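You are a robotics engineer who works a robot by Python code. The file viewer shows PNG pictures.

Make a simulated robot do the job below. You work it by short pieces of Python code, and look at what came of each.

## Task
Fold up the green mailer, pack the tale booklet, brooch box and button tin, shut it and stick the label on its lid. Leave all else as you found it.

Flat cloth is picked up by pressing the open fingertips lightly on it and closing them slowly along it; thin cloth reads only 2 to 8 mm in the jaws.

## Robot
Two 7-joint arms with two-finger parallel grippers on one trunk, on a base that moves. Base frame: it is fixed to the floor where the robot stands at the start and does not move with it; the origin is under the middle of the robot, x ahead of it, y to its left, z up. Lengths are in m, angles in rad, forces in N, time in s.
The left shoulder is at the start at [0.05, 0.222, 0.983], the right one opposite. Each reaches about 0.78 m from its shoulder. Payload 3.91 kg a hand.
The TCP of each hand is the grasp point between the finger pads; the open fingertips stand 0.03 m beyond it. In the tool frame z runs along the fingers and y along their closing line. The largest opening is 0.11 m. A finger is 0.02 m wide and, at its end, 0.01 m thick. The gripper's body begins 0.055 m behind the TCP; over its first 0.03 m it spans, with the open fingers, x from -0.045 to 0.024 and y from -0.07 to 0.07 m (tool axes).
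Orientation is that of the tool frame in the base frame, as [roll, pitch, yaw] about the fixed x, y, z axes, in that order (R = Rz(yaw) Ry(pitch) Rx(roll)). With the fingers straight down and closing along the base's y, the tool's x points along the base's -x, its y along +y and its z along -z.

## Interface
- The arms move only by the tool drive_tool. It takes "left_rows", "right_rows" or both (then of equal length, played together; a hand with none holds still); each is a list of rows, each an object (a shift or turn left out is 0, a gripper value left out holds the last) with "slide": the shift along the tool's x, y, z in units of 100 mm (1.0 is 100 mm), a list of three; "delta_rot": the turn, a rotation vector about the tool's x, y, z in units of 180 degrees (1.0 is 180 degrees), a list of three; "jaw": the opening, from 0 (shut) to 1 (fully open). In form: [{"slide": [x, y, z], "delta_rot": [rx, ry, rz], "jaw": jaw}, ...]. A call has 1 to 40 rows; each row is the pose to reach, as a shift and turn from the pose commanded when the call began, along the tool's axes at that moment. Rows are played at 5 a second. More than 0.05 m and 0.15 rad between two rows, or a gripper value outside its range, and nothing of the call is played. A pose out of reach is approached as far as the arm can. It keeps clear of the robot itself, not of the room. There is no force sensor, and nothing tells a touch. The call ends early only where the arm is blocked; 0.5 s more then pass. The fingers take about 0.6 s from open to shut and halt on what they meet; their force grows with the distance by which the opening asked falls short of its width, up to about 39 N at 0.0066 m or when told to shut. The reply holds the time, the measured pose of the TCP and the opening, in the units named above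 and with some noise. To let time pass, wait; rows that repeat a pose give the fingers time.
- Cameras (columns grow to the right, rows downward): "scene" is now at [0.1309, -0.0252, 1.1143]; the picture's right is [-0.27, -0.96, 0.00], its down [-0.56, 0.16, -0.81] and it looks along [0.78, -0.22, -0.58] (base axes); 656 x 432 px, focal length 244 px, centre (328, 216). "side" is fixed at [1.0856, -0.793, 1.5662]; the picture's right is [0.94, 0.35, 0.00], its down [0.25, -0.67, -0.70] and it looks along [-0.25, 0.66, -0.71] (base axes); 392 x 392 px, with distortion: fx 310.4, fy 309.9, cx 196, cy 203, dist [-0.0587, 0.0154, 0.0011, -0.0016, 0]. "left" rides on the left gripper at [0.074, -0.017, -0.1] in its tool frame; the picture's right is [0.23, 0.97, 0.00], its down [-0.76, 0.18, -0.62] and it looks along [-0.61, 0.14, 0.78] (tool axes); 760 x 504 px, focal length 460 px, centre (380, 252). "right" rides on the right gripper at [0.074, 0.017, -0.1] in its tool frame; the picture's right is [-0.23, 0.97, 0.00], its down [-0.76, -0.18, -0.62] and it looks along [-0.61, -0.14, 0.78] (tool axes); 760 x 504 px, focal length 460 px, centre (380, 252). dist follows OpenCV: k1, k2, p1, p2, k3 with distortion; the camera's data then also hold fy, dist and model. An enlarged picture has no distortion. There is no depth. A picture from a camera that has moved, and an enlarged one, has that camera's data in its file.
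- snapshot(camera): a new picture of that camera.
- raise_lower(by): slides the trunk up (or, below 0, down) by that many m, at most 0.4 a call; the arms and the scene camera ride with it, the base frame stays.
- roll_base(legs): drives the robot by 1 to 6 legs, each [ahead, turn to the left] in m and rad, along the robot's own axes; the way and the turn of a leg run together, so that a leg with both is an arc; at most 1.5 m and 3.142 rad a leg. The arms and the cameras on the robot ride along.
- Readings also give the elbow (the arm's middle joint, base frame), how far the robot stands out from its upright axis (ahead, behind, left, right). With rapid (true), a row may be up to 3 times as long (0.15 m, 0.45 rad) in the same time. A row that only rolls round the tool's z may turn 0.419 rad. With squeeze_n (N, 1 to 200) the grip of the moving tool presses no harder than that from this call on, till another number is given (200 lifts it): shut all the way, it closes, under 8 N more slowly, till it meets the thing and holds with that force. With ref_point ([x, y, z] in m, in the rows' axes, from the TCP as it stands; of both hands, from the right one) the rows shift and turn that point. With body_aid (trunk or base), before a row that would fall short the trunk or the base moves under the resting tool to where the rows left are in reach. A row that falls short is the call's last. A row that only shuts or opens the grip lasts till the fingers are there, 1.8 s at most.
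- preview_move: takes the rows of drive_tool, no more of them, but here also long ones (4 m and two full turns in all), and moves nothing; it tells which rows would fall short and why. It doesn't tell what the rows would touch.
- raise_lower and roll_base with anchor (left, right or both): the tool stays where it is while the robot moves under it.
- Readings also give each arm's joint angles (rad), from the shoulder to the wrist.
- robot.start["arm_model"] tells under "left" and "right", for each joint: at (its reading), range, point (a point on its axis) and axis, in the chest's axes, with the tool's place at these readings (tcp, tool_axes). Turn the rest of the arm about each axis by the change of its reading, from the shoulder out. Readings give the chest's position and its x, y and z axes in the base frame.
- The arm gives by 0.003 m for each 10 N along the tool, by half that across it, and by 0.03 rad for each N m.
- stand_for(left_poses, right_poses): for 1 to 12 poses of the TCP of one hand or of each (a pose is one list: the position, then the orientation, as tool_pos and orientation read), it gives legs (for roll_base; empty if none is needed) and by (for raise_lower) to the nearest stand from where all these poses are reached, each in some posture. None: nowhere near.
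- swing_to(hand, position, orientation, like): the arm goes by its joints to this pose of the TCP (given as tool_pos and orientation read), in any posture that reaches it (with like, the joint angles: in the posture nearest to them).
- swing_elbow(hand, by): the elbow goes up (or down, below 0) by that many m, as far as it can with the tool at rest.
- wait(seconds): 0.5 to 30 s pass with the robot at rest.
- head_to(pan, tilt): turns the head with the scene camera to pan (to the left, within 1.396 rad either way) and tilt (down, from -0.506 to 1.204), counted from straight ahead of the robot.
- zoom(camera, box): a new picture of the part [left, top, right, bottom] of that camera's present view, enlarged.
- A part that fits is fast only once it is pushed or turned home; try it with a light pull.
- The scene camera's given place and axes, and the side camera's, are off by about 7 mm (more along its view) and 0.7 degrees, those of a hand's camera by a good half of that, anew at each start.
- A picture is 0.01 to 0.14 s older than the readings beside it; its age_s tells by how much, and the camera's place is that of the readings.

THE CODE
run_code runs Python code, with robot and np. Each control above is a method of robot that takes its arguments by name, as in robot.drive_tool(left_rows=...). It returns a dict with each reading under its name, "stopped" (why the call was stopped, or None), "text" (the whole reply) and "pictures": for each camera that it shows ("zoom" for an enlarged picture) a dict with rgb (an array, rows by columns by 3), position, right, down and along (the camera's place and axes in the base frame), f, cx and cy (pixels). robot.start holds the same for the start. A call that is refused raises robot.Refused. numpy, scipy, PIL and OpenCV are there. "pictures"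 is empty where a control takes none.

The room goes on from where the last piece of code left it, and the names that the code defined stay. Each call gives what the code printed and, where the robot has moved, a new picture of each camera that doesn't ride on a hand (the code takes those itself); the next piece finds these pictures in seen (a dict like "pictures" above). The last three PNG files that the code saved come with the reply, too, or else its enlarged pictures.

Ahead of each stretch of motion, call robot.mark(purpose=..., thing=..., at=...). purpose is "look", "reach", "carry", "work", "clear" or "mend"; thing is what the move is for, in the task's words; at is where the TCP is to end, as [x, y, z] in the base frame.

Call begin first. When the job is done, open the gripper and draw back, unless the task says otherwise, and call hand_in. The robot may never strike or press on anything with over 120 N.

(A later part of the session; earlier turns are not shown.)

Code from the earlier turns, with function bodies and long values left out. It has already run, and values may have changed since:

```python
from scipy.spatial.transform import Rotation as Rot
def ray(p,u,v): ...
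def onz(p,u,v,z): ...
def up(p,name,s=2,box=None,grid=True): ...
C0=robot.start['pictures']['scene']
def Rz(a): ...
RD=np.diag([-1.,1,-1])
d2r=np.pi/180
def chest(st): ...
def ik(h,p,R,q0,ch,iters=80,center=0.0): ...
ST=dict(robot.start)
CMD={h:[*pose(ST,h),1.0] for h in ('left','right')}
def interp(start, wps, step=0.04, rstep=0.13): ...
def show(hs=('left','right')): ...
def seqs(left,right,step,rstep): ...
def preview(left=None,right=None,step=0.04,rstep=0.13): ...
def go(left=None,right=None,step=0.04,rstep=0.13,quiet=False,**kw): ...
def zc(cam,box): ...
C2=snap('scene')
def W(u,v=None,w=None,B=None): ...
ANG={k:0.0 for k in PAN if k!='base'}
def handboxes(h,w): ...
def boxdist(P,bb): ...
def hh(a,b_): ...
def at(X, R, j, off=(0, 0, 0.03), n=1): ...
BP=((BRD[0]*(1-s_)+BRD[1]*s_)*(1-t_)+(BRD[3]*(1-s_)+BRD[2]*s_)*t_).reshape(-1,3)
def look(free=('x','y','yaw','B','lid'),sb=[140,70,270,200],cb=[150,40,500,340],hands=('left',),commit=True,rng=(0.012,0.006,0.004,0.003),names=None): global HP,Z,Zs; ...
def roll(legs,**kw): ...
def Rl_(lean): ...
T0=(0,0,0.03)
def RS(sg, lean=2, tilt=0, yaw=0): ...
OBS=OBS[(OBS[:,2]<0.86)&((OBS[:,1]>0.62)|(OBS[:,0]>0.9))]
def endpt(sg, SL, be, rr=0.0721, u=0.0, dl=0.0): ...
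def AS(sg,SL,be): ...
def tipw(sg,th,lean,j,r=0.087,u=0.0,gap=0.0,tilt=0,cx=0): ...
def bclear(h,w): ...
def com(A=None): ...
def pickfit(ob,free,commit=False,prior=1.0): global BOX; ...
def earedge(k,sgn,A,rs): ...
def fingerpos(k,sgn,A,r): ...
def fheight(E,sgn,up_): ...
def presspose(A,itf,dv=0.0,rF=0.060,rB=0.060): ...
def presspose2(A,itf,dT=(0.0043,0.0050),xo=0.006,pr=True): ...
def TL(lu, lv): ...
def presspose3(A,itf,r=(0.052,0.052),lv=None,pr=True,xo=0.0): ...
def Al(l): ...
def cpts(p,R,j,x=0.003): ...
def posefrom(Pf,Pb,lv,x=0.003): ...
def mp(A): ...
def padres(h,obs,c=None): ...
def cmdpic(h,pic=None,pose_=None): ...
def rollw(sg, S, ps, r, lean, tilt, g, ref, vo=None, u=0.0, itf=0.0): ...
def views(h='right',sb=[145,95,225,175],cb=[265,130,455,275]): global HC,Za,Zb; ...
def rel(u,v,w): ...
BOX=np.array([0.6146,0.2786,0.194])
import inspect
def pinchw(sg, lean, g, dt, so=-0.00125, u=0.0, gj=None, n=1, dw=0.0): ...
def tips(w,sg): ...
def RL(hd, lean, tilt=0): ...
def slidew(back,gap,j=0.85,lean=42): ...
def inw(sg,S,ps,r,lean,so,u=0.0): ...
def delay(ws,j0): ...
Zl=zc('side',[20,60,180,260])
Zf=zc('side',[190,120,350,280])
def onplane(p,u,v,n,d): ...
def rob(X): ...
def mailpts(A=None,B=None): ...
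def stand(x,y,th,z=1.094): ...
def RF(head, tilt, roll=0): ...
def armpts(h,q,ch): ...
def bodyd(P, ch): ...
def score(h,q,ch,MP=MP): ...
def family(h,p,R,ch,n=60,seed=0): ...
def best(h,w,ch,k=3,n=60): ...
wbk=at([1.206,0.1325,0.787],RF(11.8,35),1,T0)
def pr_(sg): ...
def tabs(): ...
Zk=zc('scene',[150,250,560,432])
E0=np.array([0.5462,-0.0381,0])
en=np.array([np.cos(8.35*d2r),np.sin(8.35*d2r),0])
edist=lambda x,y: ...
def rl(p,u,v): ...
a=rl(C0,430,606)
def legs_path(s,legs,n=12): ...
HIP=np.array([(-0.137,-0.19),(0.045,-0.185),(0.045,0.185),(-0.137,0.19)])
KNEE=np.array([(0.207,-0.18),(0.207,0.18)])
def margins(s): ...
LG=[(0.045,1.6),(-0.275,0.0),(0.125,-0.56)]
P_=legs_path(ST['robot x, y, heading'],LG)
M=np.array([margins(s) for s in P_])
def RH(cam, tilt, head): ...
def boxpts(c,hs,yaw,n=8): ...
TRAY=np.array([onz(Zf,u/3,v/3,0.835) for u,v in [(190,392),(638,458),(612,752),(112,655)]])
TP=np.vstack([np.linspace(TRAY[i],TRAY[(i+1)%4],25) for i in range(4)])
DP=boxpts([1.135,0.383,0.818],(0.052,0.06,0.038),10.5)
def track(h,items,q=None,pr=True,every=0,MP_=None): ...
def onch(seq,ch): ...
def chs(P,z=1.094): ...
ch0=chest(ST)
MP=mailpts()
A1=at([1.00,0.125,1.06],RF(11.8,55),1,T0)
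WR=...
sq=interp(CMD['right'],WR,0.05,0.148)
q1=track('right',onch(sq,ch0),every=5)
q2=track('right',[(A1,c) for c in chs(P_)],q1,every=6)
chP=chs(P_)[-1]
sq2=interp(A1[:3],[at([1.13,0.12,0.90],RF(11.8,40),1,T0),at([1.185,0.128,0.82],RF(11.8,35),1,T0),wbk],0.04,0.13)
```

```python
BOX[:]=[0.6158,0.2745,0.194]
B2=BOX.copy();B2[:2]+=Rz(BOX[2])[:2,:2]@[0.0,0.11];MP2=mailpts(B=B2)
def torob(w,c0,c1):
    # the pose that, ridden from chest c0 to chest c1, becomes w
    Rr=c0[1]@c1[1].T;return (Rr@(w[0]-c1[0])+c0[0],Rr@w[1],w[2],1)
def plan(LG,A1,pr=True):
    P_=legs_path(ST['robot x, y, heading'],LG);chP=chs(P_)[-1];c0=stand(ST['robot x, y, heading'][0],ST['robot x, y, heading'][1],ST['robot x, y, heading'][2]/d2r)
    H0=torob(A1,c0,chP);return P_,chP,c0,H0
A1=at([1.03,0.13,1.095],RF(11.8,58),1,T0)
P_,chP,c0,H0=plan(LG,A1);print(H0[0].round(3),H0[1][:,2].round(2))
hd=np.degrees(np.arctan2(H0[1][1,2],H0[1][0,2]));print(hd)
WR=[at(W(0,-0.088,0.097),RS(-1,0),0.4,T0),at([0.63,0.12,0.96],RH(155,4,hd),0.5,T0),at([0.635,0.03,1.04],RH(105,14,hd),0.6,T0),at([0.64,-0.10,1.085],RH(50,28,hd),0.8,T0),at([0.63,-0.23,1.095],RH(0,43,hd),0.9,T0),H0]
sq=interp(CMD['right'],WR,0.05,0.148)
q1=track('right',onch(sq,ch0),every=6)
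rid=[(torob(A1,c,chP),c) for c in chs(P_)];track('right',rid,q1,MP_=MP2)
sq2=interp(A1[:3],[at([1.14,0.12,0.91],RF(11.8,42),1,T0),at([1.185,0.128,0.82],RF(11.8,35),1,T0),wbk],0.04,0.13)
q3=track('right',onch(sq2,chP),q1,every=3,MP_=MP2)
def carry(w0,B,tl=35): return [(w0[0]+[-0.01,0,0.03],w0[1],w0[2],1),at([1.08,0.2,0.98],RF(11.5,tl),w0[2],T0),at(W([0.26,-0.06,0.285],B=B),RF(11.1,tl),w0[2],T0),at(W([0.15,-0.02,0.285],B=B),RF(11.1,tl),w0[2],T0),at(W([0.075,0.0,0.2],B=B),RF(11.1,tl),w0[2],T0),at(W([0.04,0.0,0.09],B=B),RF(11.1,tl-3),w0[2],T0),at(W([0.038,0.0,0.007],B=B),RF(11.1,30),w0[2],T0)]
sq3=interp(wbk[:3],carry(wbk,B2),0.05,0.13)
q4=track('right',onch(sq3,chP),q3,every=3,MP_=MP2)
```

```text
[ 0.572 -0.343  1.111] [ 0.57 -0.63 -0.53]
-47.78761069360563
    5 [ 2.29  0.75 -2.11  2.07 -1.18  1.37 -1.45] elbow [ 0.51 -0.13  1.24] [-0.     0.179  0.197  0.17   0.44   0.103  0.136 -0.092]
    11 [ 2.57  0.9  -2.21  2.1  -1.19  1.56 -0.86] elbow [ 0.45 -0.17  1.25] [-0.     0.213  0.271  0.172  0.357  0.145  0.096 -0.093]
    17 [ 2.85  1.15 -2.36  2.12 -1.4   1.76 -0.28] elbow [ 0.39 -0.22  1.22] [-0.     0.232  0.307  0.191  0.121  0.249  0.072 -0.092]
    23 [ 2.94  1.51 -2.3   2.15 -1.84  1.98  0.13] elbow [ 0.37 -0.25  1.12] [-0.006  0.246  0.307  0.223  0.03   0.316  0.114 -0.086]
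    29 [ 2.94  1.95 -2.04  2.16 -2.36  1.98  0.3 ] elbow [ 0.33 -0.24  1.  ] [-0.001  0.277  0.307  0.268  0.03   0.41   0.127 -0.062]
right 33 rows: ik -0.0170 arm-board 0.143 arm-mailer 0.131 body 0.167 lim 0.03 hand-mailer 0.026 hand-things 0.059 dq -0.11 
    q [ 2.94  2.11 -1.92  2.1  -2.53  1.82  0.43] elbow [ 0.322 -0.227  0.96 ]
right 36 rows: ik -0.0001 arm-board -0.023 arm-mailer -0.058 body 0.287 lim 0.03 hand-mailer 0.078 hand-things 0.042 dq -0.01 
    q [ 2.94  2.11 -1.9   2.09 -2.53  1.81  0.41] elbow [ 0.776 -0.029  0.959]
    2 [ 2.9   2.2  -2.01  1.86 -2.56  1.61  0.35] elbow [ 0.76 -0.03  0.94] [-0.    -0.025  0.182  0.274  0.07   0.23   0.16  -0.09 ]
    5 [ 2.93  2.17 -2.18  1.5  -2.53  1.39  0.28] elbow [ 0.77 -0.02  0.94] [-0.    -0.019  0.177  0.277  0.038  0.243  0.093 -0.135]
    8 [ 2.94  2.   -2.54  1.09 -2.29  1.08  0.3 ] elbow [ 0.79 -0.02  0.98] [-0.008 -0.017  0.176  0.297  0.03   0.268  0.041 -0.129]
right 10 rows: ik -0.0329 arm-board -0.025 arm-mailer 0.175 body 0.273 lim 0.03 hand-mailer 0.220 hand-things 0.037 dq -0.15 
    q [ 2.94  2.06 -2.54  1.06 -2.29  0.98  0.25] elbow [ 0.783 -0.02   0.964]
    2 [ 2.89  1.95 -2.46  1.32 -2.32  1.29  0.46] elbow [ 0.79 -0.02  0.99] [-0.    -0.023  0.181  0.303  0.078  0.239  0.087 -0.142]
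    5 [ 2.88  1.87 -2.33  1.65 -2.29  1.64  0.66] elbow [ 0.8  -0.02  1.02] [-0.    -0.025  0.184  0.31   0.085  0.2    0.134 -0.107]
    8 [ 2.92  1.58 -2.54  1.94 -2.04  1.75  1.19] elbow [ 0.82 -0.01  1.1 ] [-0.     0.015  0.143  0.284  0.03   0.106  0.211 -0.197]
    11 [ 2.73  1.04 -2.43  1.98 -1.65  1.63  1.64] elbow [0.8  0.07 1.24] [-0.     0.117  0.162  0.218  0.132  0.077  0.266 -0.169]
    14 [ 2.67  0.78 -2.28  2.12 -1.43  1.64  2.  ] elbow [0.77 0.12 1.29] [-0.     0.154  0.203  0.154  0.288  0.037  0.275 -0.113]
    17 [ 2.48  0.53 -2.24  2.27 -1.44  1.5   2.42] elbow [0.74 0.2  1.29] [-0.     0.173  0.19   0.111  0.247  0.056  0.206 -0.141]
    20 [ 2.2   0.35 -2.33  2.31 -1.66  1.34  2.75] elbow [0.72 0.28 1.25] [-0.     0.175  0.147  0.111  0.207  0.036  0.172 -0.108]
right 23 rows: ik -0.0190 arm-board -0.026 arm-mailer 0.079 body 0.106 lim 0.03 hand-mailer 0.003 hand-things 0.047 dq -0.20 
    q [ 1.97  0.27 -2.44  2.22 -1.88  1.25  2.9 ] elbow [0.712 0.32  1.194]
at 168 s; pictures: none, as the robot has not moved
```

```python
H0=at([0.675,0.135,1.078],RH(85,20,0),0.6,T0)
WR=[at(W(0,-0.088,0.098),RS(-1,0),0.4,T0),at([0.632,0.17,0.95],RH(165,3,0),0.45,T0),at([0.645,0.15,1.02],RH(128,10,0),0.5,T0),H0]
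sq=interp(CMD['right'],WR,0.05,0.148)
q1=track('right',onch(sq,ch0),every=6)
H1=torob(H0,chP,c0);print('after parking',(H1[0]+H1[1]@np.array(T0)).round(3),H1[1].round(2))
rid=[(torob(H0,c,c0),c) for c in chs(P_)];track('right',rid,q1,MP_=MP2)
WB=[at([0.80,0.50,1.085],RH(100,28,45),0.8,T0),at([1.02,0.37,1.05],RH(58,37,28),0.9,T0),at([1.14,0.20,0.94],RH(24,38,15),1,T0),at([1.18,0.13,0.835],RF(11.8,35),1,T0),wbk]
sq2=interp(H1[:3],WB,0.05,0.148)
q3=track('right',onch(sq2,chP),q1,every=3,MP_=MP2)
def carry(w0,B,tl=35): return [(w0[0]+[-0.006,0,0.03],w0[1],w0[2],1),at([1.15,0.23,0.93],RF(16,tl),w0[2],T0),at([1.02,0.36,1.04],RF(20,tl),w0[2],T0),at(W([0.25,0.0,0.288],B=B),RF(18,tl),w0[2],T0),at(W([0.15,0.0,0.285],B=B),RF(15,tl),w0[2],T0),at(W([0.08,0.0,0.21],B=B),RF(12,tl),w0[2],T0),at(W([0.04,0.0,0.09],B=B),RF(11.1,tl-3),w0[2],T0),at(W([0.038,0.0,0.007],B=B),RF(11.1,30),w0[2],T0)]
sq3=interp(wbk[:3],carry(wbk,B2),0.05,0.13)
q4=track('right',onch(sq3,chP),q3,every=3,MP_=MP2)
```

```text
5 [ 2.25  0.65 -2.05  2.03 -1.17  1.3  -1.42] elbow [ 0.53 -0.1   1.24] [-0.     0.192  0.191  0.165  0.482  0.096  0.164 -0.114]
    11 [ 2.49  0.69 -2.1   2.01 -1.12  1.34 -0.75] elbow [ 0.48 -0.12  1.28] [-0.     0.24   0.253  0.16   0.47   0.114  0.179 -0.11 ]
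right 16 rows: ik -0.0000 arm-board 0.144 arm-mailer 0.132 body 0.156 lim 0.36 hand-mailer 0.027 hand-things 0.159 dq -0.11 
    q [ 2.61  0.68 -2.15  1.97 -1.13  1.33 -0.3 ] elbow [ 0.463 -0.119  1.298]
after parking [0.645 0.456 1.078] [[-0.82  0.55  0.17]
 [ 0.57  0.76  0.29]
 [ 0.03  0.34 -0.94]]
right 36 rows: ik -0.0001 arm-board 0.162 arm-mailer 0.183 body 0.157 lim 0.35 hand-mailer 0.066 hand-things 0.210 dq -0.02 
    q [ 2.62  0.69 -2.15  1.97 -1.13  1.34 -0.31] elbow [0.756 0.144 1.295]
    2 [ 2.62  0.75 -2.27  1.85 -1.25  1.31 -0.1 ] elbow [0.77 0.14 1.29] [-0.     0.156  0.208  0.197  0.292  0.057  0.266 -0.069]
    5 [ 2.58  0.75 -2.36  1.67 -1.33  1.28  0.11] elbow [0.77 0.14 1.28] [-0.     0.156  0.193  0.222  0.202  0.023  0.249 -0.069]
    8 [ 2.7   1.02 -2.54  1.72 -1.55  1.27  0.28] elbow [0.8  0.08 1.24] [-0.     0.12   0.165  0.258  0.03   0.081  0.238 -0.088]
    11 [ 2.71  1.27 -2.53  1.59 -1.79  1.3   0.37] elbow [0.82 0.04 1.18] [-0.     0.076  0.172  0.299  0.033  0.139  0.201 -0.067]
    14 [ 2.82  1.66 -2.51  1.55 -2.1   1.36  0.4 ] elbow [ 0.82 -0.01  1.07] [-0.    -0.003  0.19   0.32   0.051  0.185  0.119 -0.12 ]
    17 [ 2.83  1.87 -2.47  1.33 -2.24  1.25  0.39] elbow [ 0.8  -0.03  1.02] [-0.    -0.027  0.185  0.31   0.099  0.237  0.092 -0.076]
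    20 [ 2.94  2.02 -2.54  1.08 -2.29  1.05  0.28] elbow [ 0.79 -0.02  0.97] [-0.018 -0.017  0.176  0.295  0.03   0.272  0.041 -0.071]
right 22 rows: ik -0.0329 arm-board -0.027 arm-mailer 0.163 body 0.172 lim 0.03 hand-mailer 0.023 hand-things 0.037 dq -0.14 
    q [ 2.94  2.06 -2.54  1.06 -2.29  0.98  0.25] elbow [ 0.783 -0.02   0.964]
    2 [ 2.94  1.93 -2.54  1.25 -2.26  1.19  0.4 ] elbow [ 0.8  -0.02  1.  ] [-0.02  -0.018  0.178  0.304  0.03   0.249  0.082 -0.084]
    5 [ 2.94  1.8  -2.54  1.49 -2.18  1.38  0.59] elbow [ 0.81 -0.02  1.03] [-0.028 -0.018  0.183  0.314  0.03   0.202  0.09  -0.102]
    8 [ 2.67  1.35 -2.52  1.56 -1.87  1.35  0.96] elbow [0.82 0.03 1.15] [-0.     0.06   0.168  0.309  0.045  0.157  0.165 -0.088]
    11 [ 2.64  1.12 -2.45  1.78 -1.74  1.47  1.33] elbow [0.81 0.07 1.21] [-0.     0.105  0.149  0.26   0.12   0.094  0.222 -0.148]
    14 [ 2.61  0.86 -2.32  1.96 -1.56  1.56  1.71] elbow [0.79 0.12 1.26] [-0.     0.144  0.177  0.198  0.242  0.039  0.257 -0.115]
    17 [ 2.59  0.7  -2.25  2.15 -1.44  1.58  2.08] elbow [0.76 0.15 1.29] [-0.     0.161  0.196  0.141  0.318  0.035  0.245 -0.14 ]
    20 [ 2.4   0.5  -2.26  2.3  -1.5   1.45  2.5 ] elbow [0.74 0.22 1.28] [-0.     0.174  0.176  0.109  0.217  0.049  0.192 -0.131]
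    23 [ 2.08  0.31 -2.38  2.28 -1.77  1.3   2.83] elbow [0.72 0.3  1.22] [-0.     0.175  0.119  0.116  0.172  0.027  0.167 -0.113]
right 25 rows: ik -0.0318 arm-board -0.020 arm-mailer 0.079 body 0.107 lim 0.03 hand-mailer 0.003 hand-things 0.050 dq -0.31 
    q [ 1.97  0.28 -2.44  2.22 -1.88  1.26  2.89] elbow [0.714 0.319 1.192]
at 168 s; pictures: none, as the robot has not moved
```

```python
B2=BOX.copy();B2[:2]+=Rz(BOX[2])[:2,:2]@[0.0,0.125];MP2=mailpts(B=B2);print(B2)
LG=[(0.0,-0.80),(0.107,0.0),(0.0,1.76)]
P_=legs_path(ST['robot x, y, heading'],LG);M=np.array([margins(s) for s in P_]);chP=chs(P_)[-1]
print(P_[-1].round(3),np.degrees(P_[-1][2]),edist(*P_[-1][:2]),M.min(0),(chP[0]+chP[1]@[0.05,-0.222,0]).round(3))
H0=at([0.70,0.135,1.085],RH(80,22,0),0.6,T0)
WR=[at(W(0,-0.088,0.098),RS(-1,0),0.4,T0),at([0.632,0.17,0.95],RH(165,3,0),0.45,T0),at([0.65,0.15,1.025],RH(126,11,0),0.5,T0),H0]
q1=track('right',onch(interp(CMD['right'],WR,0.05,0.148),ch0))
H1=torob(H0,chP,c0);print('after parking',(H1[0]+H1[1]@np.array(T0)).round(3))
rid=[(torob(H0,c,c0),c) for c in chs(P_)];track('right',rid,q1,MP_=MP2)
wbk=at([1.204,0.1318,0.7875],RF(11.8,35),1,T0);wbr=at([1.238,0.015,0.788],RF(-5,43),0.7,T0)
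WB=[at([0.92,0.52,1.085],RH(95,30,40),0.8,T0),at([1.10,0.40,1.03],RH(55,35,28),0.9,T0),at([1.18,0.23,0.92],RH(24,35,16),1,T0),at([1.19,0.14,0.835],RF(11.8,35),1,T0),wbk]
q3=track('right',onch(interp(H1[:3],WB,0.05,0.148),chP),q1,every=3,MP_=MP2)
def carry(w0,B,tl=35): return [(w0[0]+[-0.004,0,0.03],w0[1],w0[2],1),at([1.18,0.23,0.92],RF(16,tl),w0[2],T0),at([1.08,0.40,1.03],RF(25,tl),w0[2],T0),at(W([0.27,0.02,0.288],B=B),RF(25,tl),w0[2],T0),at(W([0.15,0.0,0.287],B=B),RF(20,tl),w0[2],T0),at(W([0.075,0.0,0.21],B=B),RF(15,tl),w0[2],T0),at(W([0.04,0.0,0.09],B=B),RF(11.1,tl-3),w0[2],T0),at(W([0.038,0.0,0.007],B=B),RF(11.1,30),w0[2],T0)]
cw=carry(wbk,B2)
q4=track('right',onch(interp(wbk[:3],cw,0.05,0.13),chP),q3,every=3,MP_=MP2)
WB2=cw[::-1][1:-2]+[at([1.21,0.2,0.92],RF(8,40),0.7,T0),at([1.225,0.04,0.85],RF(-4,43),0.7,T0),wbr]
q5=track('right',onch(interp(cw[-1][:3],WB2,0.05,0.13),chP),q4,every=3,MP_=MP2)
best('right',wbr,chP,n=40);
```

```text
[0.5917 0.3972 0.194 ]
[0.319 0.19  1.08 ] 61.87944187412892 0.19142515518235517 [0.0159 0.0173] [0.539 0.129 1.094]
right 16 rows: ik -0.0000 arm-board 0.144 arm-mailer 0.132 body 0.162 lim 0.38 hand-mailer 0.027 hand-things 0.158 dq -0.12 
    q [ 2.59  0.65 -2.16  1.89 -1.16  1.32 -0.26] elbow [ 0.468 -0.112  1.299]
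after parking [0.685 0.5   1.085]
right 36 rows: ik -0.0001 arm-board 0.149 arm-mailer 0.214 body 0.168 lim 0.37 hand-mailer 0.050 hand-things 0.036 dq -0.01 
    q [ 2.6   0.67 -2.17  1.9  -1.16  1.32 -0.26] elbow [0.754 0.168 1.297]
    2 [ 2.56  0.79 -2.32  1.67 -1.32  1.28 -0.18] elbow [0.78 0.15 1.27] [-0.     0.171  0.19   0.226  0.242  0.043  0.247 -0.097]
    5 [ 2.48  0.86 -2.42  1.41 -1.41  1.19 -0.07] elbow [0.8  0.15 1.25] [-0.     0.161  0.179  0.253  0.146  0.131  0.212 -0.077]
    8 [ 2.47  1.04 -2.51  1.27 -1.5   1.09  0.09] elbow [0.81 0.11 1.21] [-0.     0.133  0.184  0.276  0.054  0.184  0.173 -0.07 ]
    11 [ 2.45  1.25 -2.53  1.2  -1.63  1.03  0.26] elbow [0.82 0.07 1.16] [-0.     0.092  0.186  0.301  0.032  0.215  0.113 -0.09 ]
    14 [ 2.39  1.43 -2.54  1.07 -1.68  0.93  0.35] elbow [0.82 0.03 1.12] [-0.     0.053  0.184  0.315  0.03   0.253  0.065 -0.069]
    17 [ 2.23  1.58 -2.54  1.   -1.64  0.73  0.4 ] elbow [0.81 0.   1.09] [-0.     0.015  0.186  0.32   0.03   0.279  0.058 -0.094]
right 20 rows: ik -0.0002 arm-board 0.015 arm-mailer 0.168 body 0.194 lim 0.03 hand-mailer 0.026 hand-things 0.036 dq -0.33 
    q [ 1.77  1.4  -2.52  0.78 -1.06  0.49  0.16] elbow [0.826 0.047 1.09 ]
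    2 [ 2.26  1.5  -2.45  1.04 -1.69  0.86  0.45] elbow [0.82 0.02 1.1 ] [-0.     0.036  0.183  0.318  0.118  0.264  0.072 -0.111]
    5 [ 2.37  1.37 -2.39  1.23 -1.77  1.08  0.62] elbow [0.82 0.05 1.14] [-0.     0.067  0.183  0.311  0.18   0.217  0.102 -0.066]
    8 [ 2.37  1.14 -2.33  1.28 -1.68  1.18  0.74] elbow [0.82 0.1  1.18] [-0.     0.116  0.18   0.288  0.237  0.197  0.168 -0.088]
    11 [ 2.49  1.07 -2.31  1.71 -1.73  1.38  1.18] elbow [0.81 0.1  1.21] [-0.     0.129  0.15   0.261  0.259  0.11   0.21  -0.136]
    14 [ 2.55  0.89 -2.22  1.98 -1.6   1.52  1.58] elbow [0.79 0.13 1.25] [-0.     0.157  0.17   0.194  0.349  0.044  0.244 -0.143]
    17 [ 2.57  0.74 -2.14  2.25 -1.46  1.59  2.03] elbow [0.77 0.16 1.28] [-0.     0.177  0.194  0.117  0.267  0.033  0.237 -0.163]
    20 [ 2.38  0.49 -2.17  2.38 -1.52  1.47  2.52] elbow [0.74 0.24 1.28] [-0.     0.196  0.174  0.08   0.132  0.05   0.18  -0.147]
    23 [ 2.06  0.28 -2.33  2.34 -1.81  1.34  2.88] elbow [0.72 0.33 1.22] [-0.     0.196  0.115  0.089  0.126  0.027  0.152 -0.123]
right 25 rows: ik -0.0002 arm-board 0.029 arm-mailer 0.079 body 0.080 lim 0.03 hand-mailer 0.003 hand-things 0.050 dq -0.31 
    q [ 1.94  0.24 -2.4   2.29 -1.92  1.3   2.94] elbow [0.72  0.347 1.186]
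    2 [ 2.3   0.4  -2.22  2.39 -1.59  1.4   2.66] elbow [0.73 0.27 1.27] [-0.     0.196  0.159  0.081  0.125  0.043  0.165 -0.135]
    5 [ 2.56  0.64 -2.17  2.31 -1.44  1.53  2.2 ] elbow [0.75 0.18 1.29] [-0.     0.186  0.194  0.099  0.206  0.044  0.217 -0.171]
    8 [ 2.61  0.85 -2.22  2.08 -1.53  1.55  1.72] elbow [0.78 0.13 1.27] [-0.     0.164  0.184  0.167  0.346  0.026  0.25  -0.146]
    11 [ 2.53  0.99 -2.31  1.8  -1.68  1.41  1.31] elbow [0.8  0.11 1.23] [-0.     0.142  0.153  0.24   0.259  0.086  0.235 -0.125]
    14 [ 2.45  1.14 -2.37  1.46 -1.71  1.24  0.9 ] elbow [0.82 0.09 1.19] [-0.     0.117  0.167  0.287  0.199  0.167  0.179 -0.143]
    17 [ 2.41  1.29 -2.42  1.28 -1.78  1.11  0.73] elbow [0.82 0.06 1.16] [-0.     0.086  0.185  0.304  0.148  0.205  0.131 -0.074]
    20 [ 2.36  1.43 -2.47  1.11 -1.83  0.94  0.66] elbow [0.82 0.04 1.12] [-0.     0.054  0.183  0.315  0.097  0.242  0.088 -0.081]
    23 [ 2.34  1.59 -2.5   0.98 -1.9   0.8   0.63] elbow [0.81 0.   1.09] [-0.     0.014  0.187  0.32   0.07   0.292  0.099 -0.076]
    26 [ 1.86  1.52 -2.54  0.72 -1.4   0.45  0.51] elbow [0.81 0.01 1.09] [-0.     0.023  0.181  0.319  0.03   0.321  0.048 -0.485]
right 28 rows: ik -0.0001 arm-board -0.007 arm-mailer 0.116 body 0.080 lim 0.03 hand-mailer 0.026 hand-things 0.031 dq -0.69 
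    q [ 1.34  1.38 -2.39  0.5  -0.7   0.35  0.14] elbow [0.824 0.049 1.064]
   q [ 1.35  1.38 -2.4   0.5  -0.69  0.35  0.13] board 0.043 mail 0.076 body 0.312 lim 0.16 elbow [0.82 0.05 1.06]
   q [ 0.85  1.42 -1.55  0.5  -1.19  0.43  0.28] board 0.029 mail 0.074 body 0.313 lim 0.46 elbow [0.82 0.04 1.05]
   q [ 0.62  1.41 -1.18  0.5  -1.35  0.46  0.3 ] board 0.025 mail 0.072 body 0.313 lim 0.46 elbow [0.82 0.03 1.05]
at 168 s; pictures: none, as the robot has not moved
```

```python
jl=0.04/0.11;RLs=RS(1,0)
WL=[at(W(0.004,0.082,0.084),RLs,jl,T0),at(W(0.026,0.066,0.080),RLs,jl,T0),at(W(0.038,0.068,0.056),RLs,jl,T0),at(W(0.038,0.082,0.055),RLs,jl,T0),at(W(0.038,0.108,0.055),RLs,jl,T0),at(W(0.038,0.143,0.055),RLs,jl,T0),at(W(0.038,0.178,0.055),RLs,jl,T0),at(W(0.038,0.198,0.055),RLs,jl,T0),at(W(0.038,0.2035,0.057),RLs,jl,T0),at(W(0.03,0.199,0.095),RLs,jl,T0),at([0.575,0.49,1.07],RLs,jl,T0)]
S_,n_=seqs(WL,WR,0.05,0.148);print(len(interp(CMD['left'],WL,0.05,0.148)),n_)
print('hh',min(hh(a,b_) for a,b_ in zip(S_['left'],S_['right'])))
ql=track('left',onch(S_['left'],ch0),MP_=MP2)
track('left',[(torob(WL[-1],c,c0),c) for c in chs(P_)],ql,MP_=MP2)
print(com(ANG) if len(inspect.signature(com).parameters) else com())
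preview(WL,WR,0.05,0.148);
```

```text
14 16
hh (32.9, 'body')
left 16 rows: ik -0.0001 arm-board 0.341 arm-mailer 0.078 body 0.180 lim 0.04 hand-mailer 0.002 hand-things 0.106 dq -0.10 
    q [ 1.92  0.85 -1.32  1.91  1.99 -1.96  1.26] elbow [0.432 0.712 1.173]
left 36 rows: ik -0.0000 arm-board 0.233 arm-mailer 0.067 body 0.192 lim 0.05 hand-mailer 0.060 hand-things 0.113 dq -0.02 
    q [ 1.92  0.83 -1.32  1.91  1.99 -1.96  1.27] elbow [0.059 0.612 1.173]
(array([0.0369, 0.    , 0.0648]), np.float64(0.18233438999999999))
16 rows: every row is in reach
at 168 s; pictures: scene, side
```

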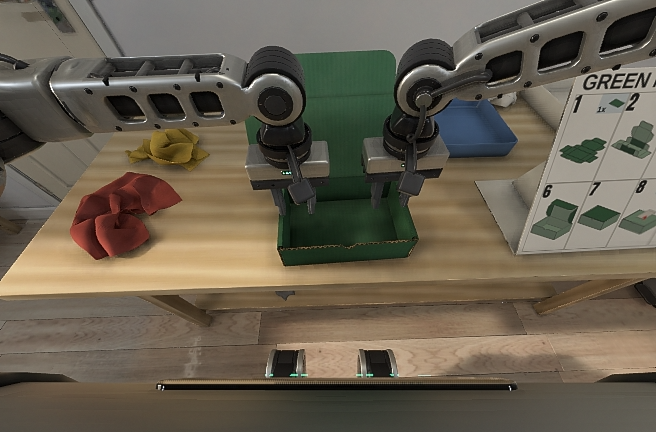

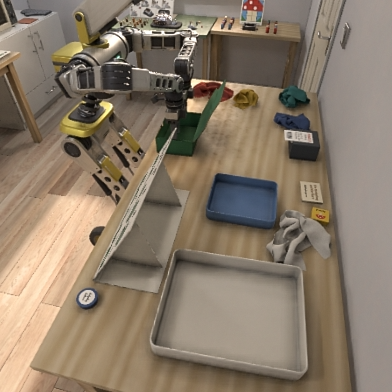

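```python
WL[-1]=at([0.595,0.49,1.07],RS(1,0,-15),jl,T0)
robot.mark(purpose='carry',thing='green mailer (slid aside to reach past it)',at=WL[8][0].tolist())
go(WL,WR,step=0.05,rstep=0.148)
BOX[:]=B2;ANG.update(F=88.5,B=89.5,lid=-28)
look(free=('x','y','yaw','lid','F'),sb=[150,60,270,180],cb=[150,60,430,290],hands=('left','right'),rng=(0.012,0.006,0.004,0.003))
```

```text
left pos [0.5864 0.485  1.0991] err mm [-1.  -3.5  0.1] deg [ 0.   0.2 -0.2] w 0.0402 q [ 2.    0.88 -1.37  2.06  1.82 -1.83  1.3 ] elbow [0.422 0.719 1.182]
right pos [0.6873 0.1334 1.1142] err mm [-1.5 -1.6  1.4] deg [ 0.1 -0.  -0.2] w 0.0657 q [ 2.57  0.68 -2.11  1.91 -1.18  1.35 -0.24] elbow [ 0.474 -0.117  1.292]
n [347, 302, 36] med mm 1.01 B [0.5935 0.3962 0.1947] deg 11.15 {'lid': np.float64(-27.9), 'F': np.float64(88.4)}
at 173 s; pictures: scene, side, a.png, b.png, c.png
```

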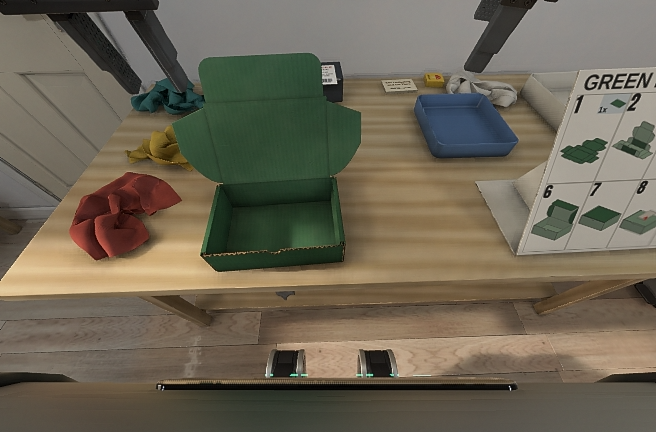

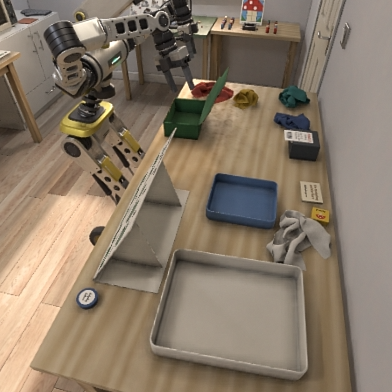

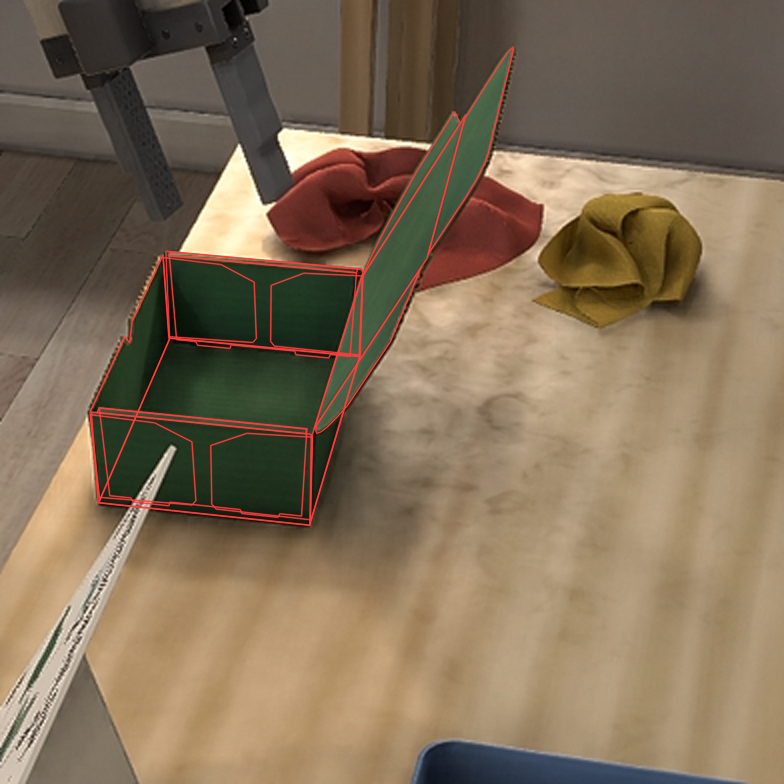

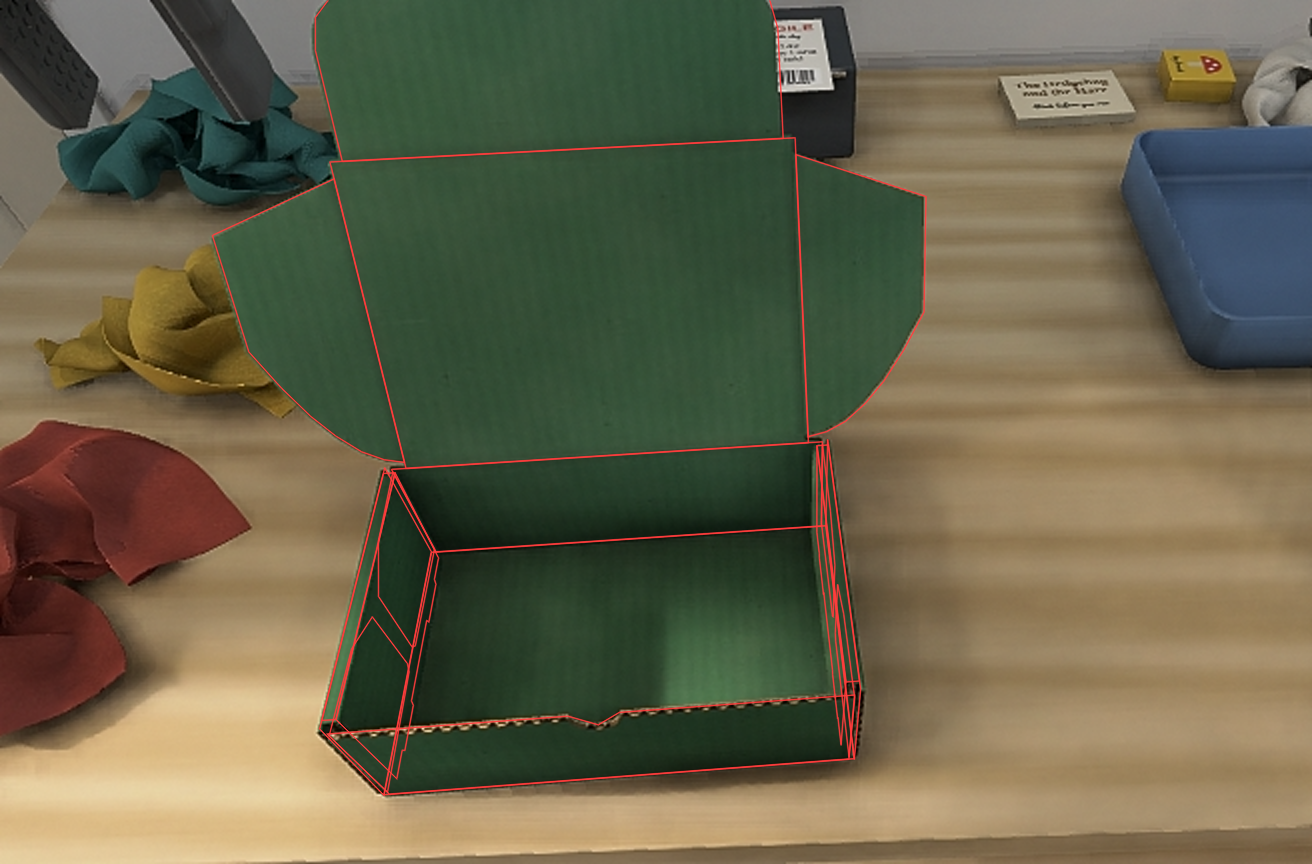

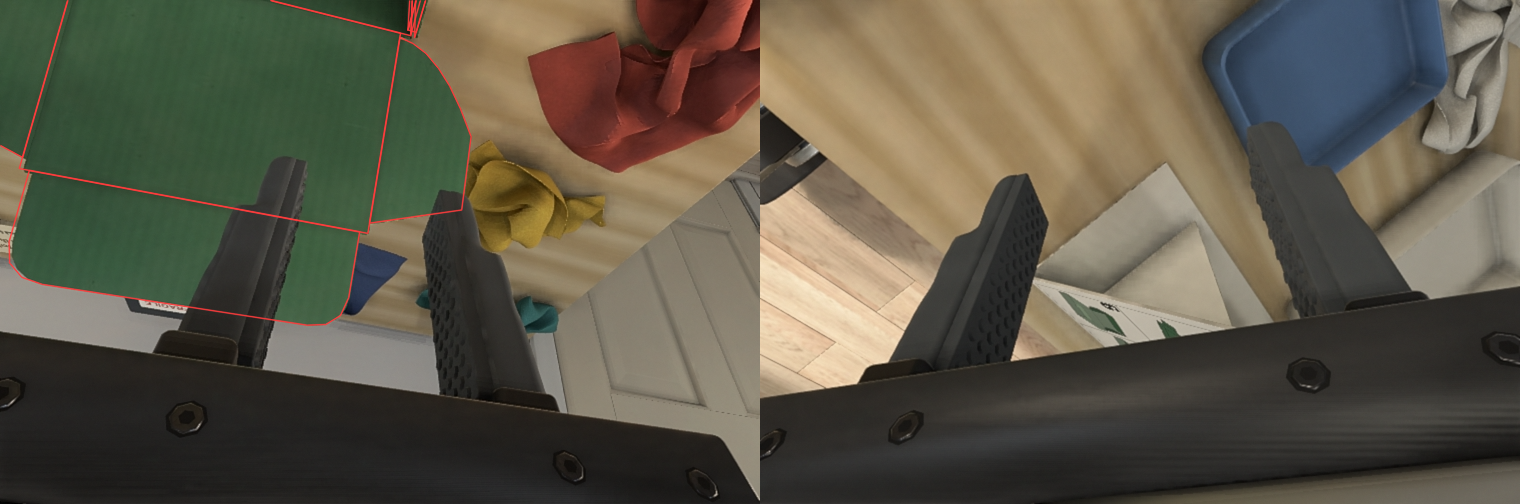

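```python
print('desk leg',onz(Zl,232/3,490/3,0).round(2),'cabinet',onz(Zl,160/3,420/3,0).round(2))
assert onz(Zl,232/3,490/3,0)[0]<-0.3
robot.mark(purpose='reach',thing='tale booklet',at=wbk[0].tolist())
roll([[0.0,-0.80],[0.104,0.0]])
s=ST['robot x, y, heading'];print(s,edist(*s[:2]),margins(s),ST['chest position'],ST['stands out'])
```

```text
desk leg [-1.01  0.83  0.  ] cabinet [-1.25  0.94  0.  ]
base [0.2361 0.2569 0.12  ] -> [ 0.3199  0.1868 -0.692 ] None
left resync [-4.1  2.1 -0.4] [ 0.15 -0.03 -0.03]
right resync [-2.2  4.7  1.2] [ 0.04 -0.06  0.19]
[0.3199, 0.1868, -0.692] 0.1912411889627557 (np.float64(0.02365060137788889), np.float64(0.018964315404578574)) [0.3183, 0.1878, 1.0953] [0.484, 0.293, 0.503, 0.467]
at 176 s; pictures: scene, side
```

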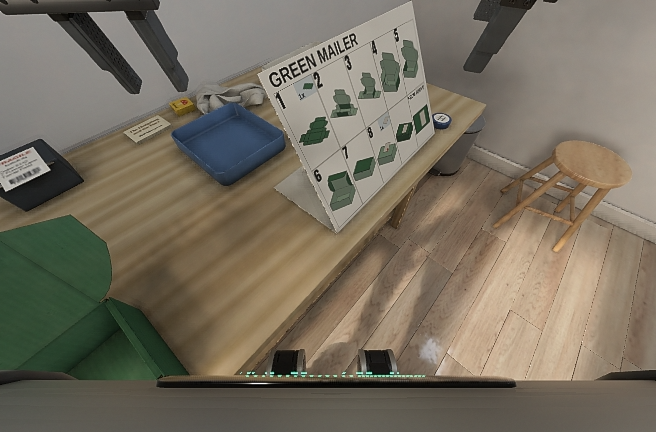

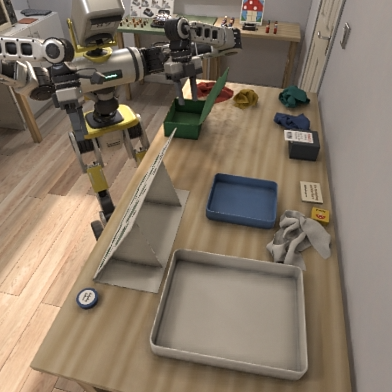

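```python
Zd3=zc('scene',[0,125,110,215]);up(Zd3,'a.png',2)
Zc5=zc('scene',[115,70,275,160]);up(Zc5,'b.png',2)
Zt5=zc('scene',[410,100,474,142]);Zbd=zc('scene',[250,0,450,240])
roll([[0.0,1.77]])
s=ST['robot x, y, heading'];print(s,edist(*s[:2]),margins(s),ST['chest position']);show()
chP=chest(ST);print((chP[0]+chP[1]@[0.05,-0.222,0]).round(3))
```

```text
base [ 0.3199  0.1868 -0.692 ] -> [0.3172 0.1886 1.11  ] None
left resync [-0.7  0.1 -0.3] [0.05 0.03 0.25]
right resync [-1.4  2.   0.8] [-0.01  0.02  0.22]
[0.3172, 0.1886, 1.11] 0.19365117203854532 (np.float64(0.015998647744984502), np.float64(0.02776340922236044)) [0.318, 0.1882, 1.0953]
left pos [0.3146 0.6064 1.0984] err mm [-0.7 -0.3 -0.1] deg [ 0.  -0.   0.2] w 0.0402 q [ 2.    0.88 -1.37  2.06  1.82 -1.83  1.3 ] elbow [0.027 0.591 1.183]
right pos [0.6631 0.5004 1.1151] err mm [-1.1  1.   1.1] deg [ 0.1  0.  -0. ] w 0.0657 q [ 2.56  0.68 -2.11  1.9  -1.19  1.35 -0.24] elbow [0.758 0.184 1.293]
[0.539 0.135 1.095]
at 181 s; pictures: scene, side, a.png, b.png
```

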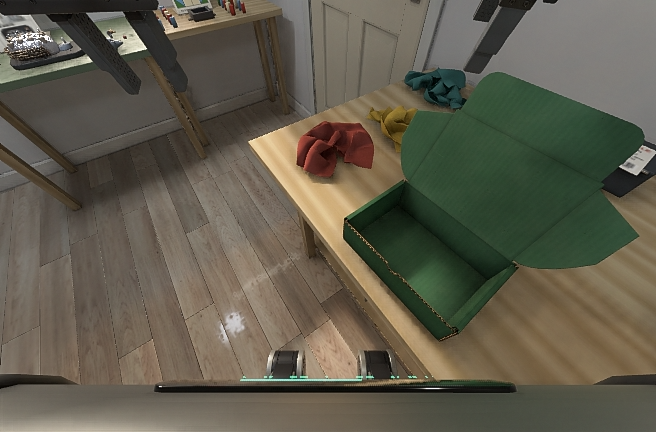

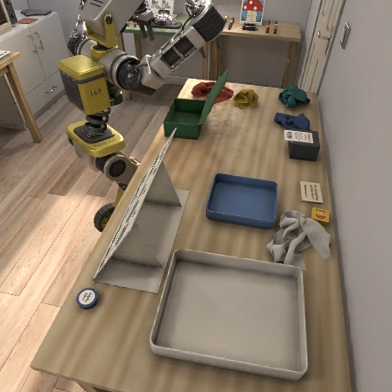

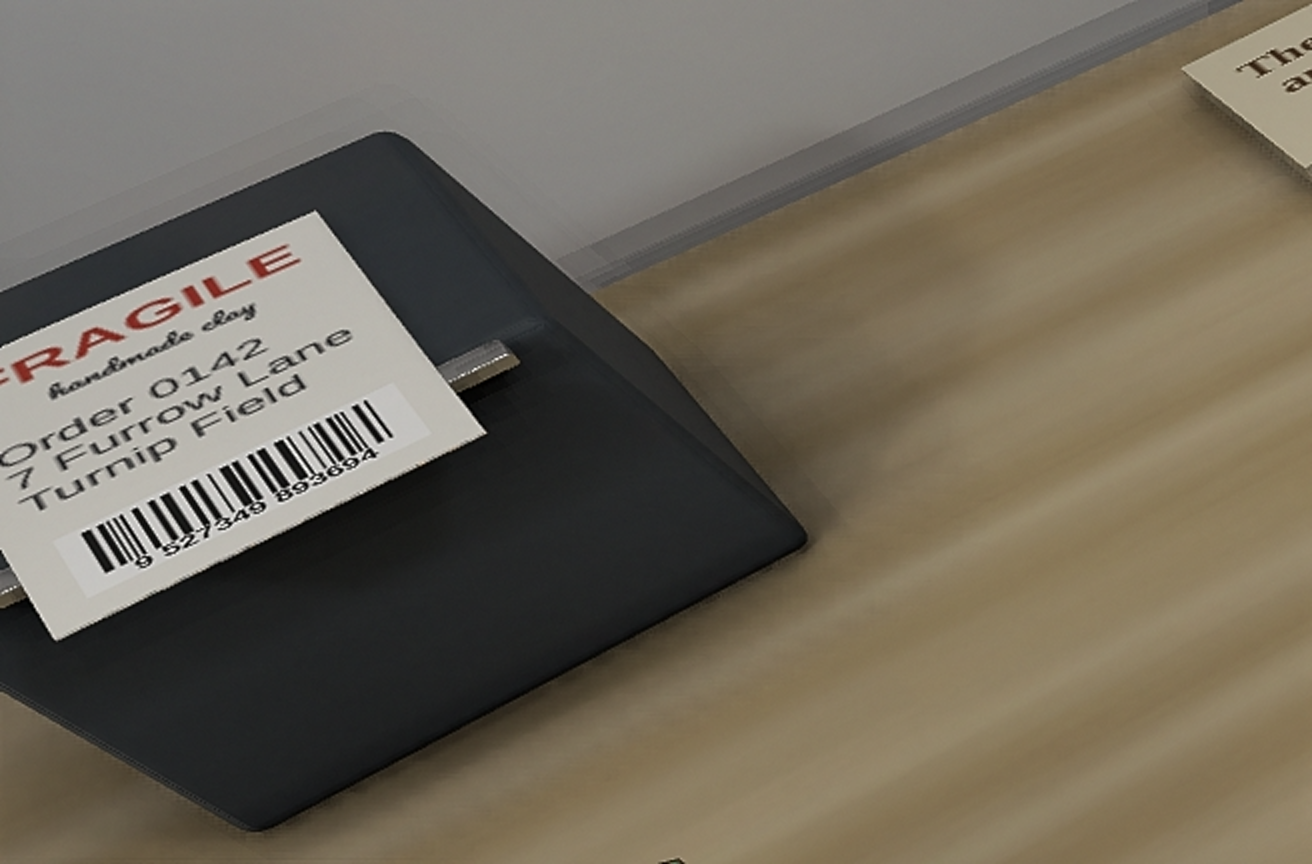

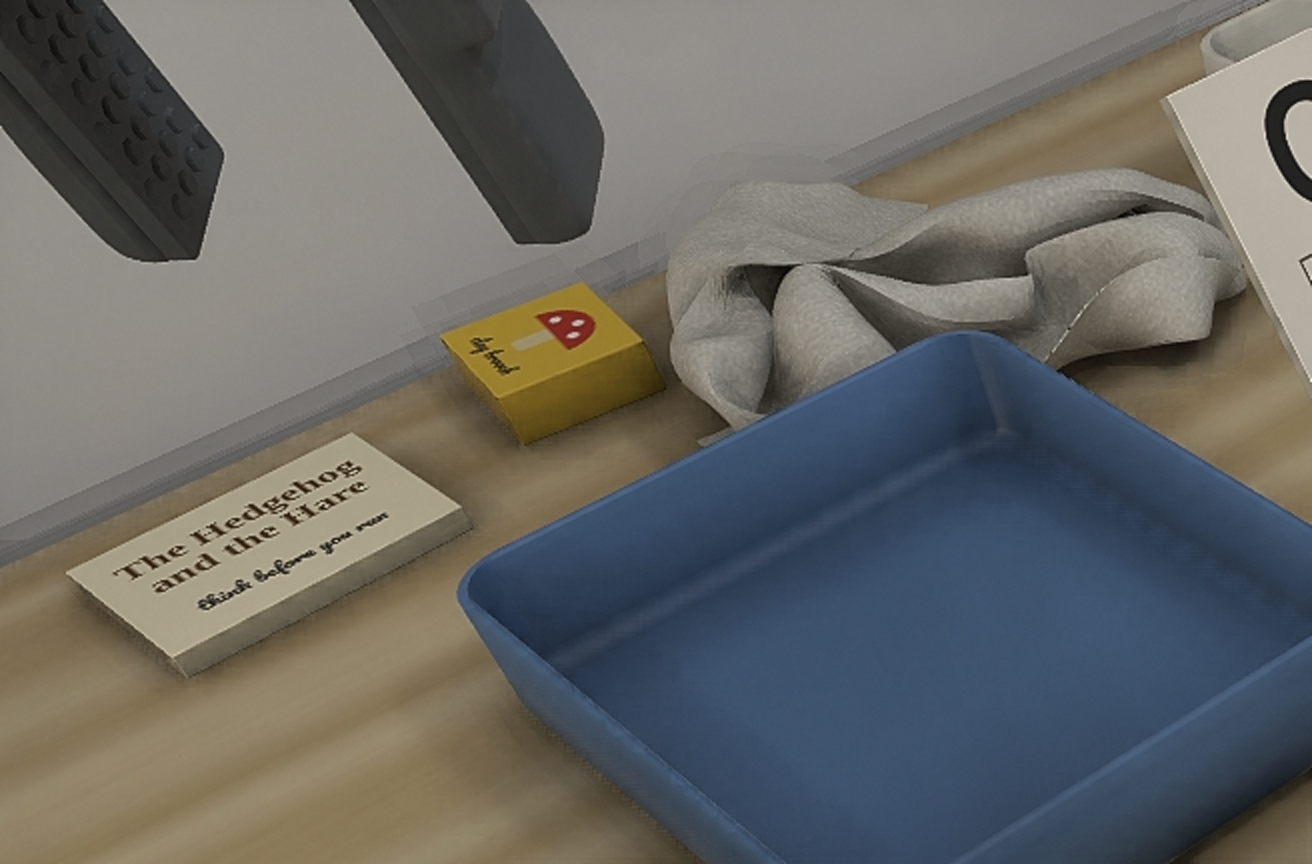

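```python
look(free=('x','y','yaw'),sb=[150,60,270,180],cb=[320,60,656,350],hands=('right',),rng=(0.012,0.006,0.004,0.003),commit=False)
MP=mailpts()
WB=[at([0.92,0.53,1.088],RH(95,30,40),0.8,T0),at([1.10,0.41,1.03],RH(55,35,28),0.9,T0),at([1.185,0.24,0.92],RH(24,36,16),1,T0),at([1.19,0.135,0.83],RF(11.8,37),1,T0)]
wbk=at([1.204,0.1318,0.7875],RF(11.8,37),1,T0)
q3=track('right',onch(interp(CMD['right'],WB+[wbk],0.05,0.148),chP),every=3)
preview(None,WB+[wbk],0.05,0.148);
```

```text
n [342, 304, 101] med mm 1.03 B [0.5932 0.3968 0.1951] deg 11.18 {}
    2 [ 2.53  0.83 -2.27  1.67 -1.36  1.32 -0.17] elbow [0.79 0.16 1.26] [-0.     0.174  0.19   0.23   0.293  0.04   0.245 -0.102]
    5 [ 2.46  0.9  -2.37  1.39 -1.46  1.24 -0.06] elbow [0.8  0.16 1.24] [-0.     0.164  0.177  0.258  0.2    0.131  0.213 -0.08 ]
    8 [ 2.44  1.08 -2.45  1.26 -1.56  1.13  0.1 ] elbow [0.82 0.12 1.2 ] [-0.     0.136  0.178  0.281  0.117  0.182  0.171 -0.068]
    11 [ 2.46  1.29 -2.52  1.2  -1.67  1.04  0.26] elbow [0.82 0.08 1.16] [-0.     0.096  0.181  0.305  0.044  0.21   0.113 -0.084]
    14 [ 2.41  1.46 -2.54  1.06 -1.72  0.92  0.35] elbow [0.82 0.04 1.12] [-0.     0.057  0.178  0.317  0.03   0.246  0.06  -0.072]
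    17 [ 2.39  1.72 -2.54  1.03 -1.82  0.77  0.39] elbow [ 0.8  -0.01  1.06] [-0.    -0.004  0.184  0.318  0.03   0.27   0.049 -0.079]
right 19 rows: ik -0.0002 arm-board -0.004 arm-mailer 0.170 body 0.194 lim 0.03 hand-mailer 0.034 hand-things 0.032 dq -0.64 
    q [ 1.82  1.48 -2.53  0.83 -1.19  0.45  0.23] elbow [0.822 0.041 1.089]
19 rows: every row is in reach
at 181 s; pictures: scene, side, a.png, b.png, c.png
```

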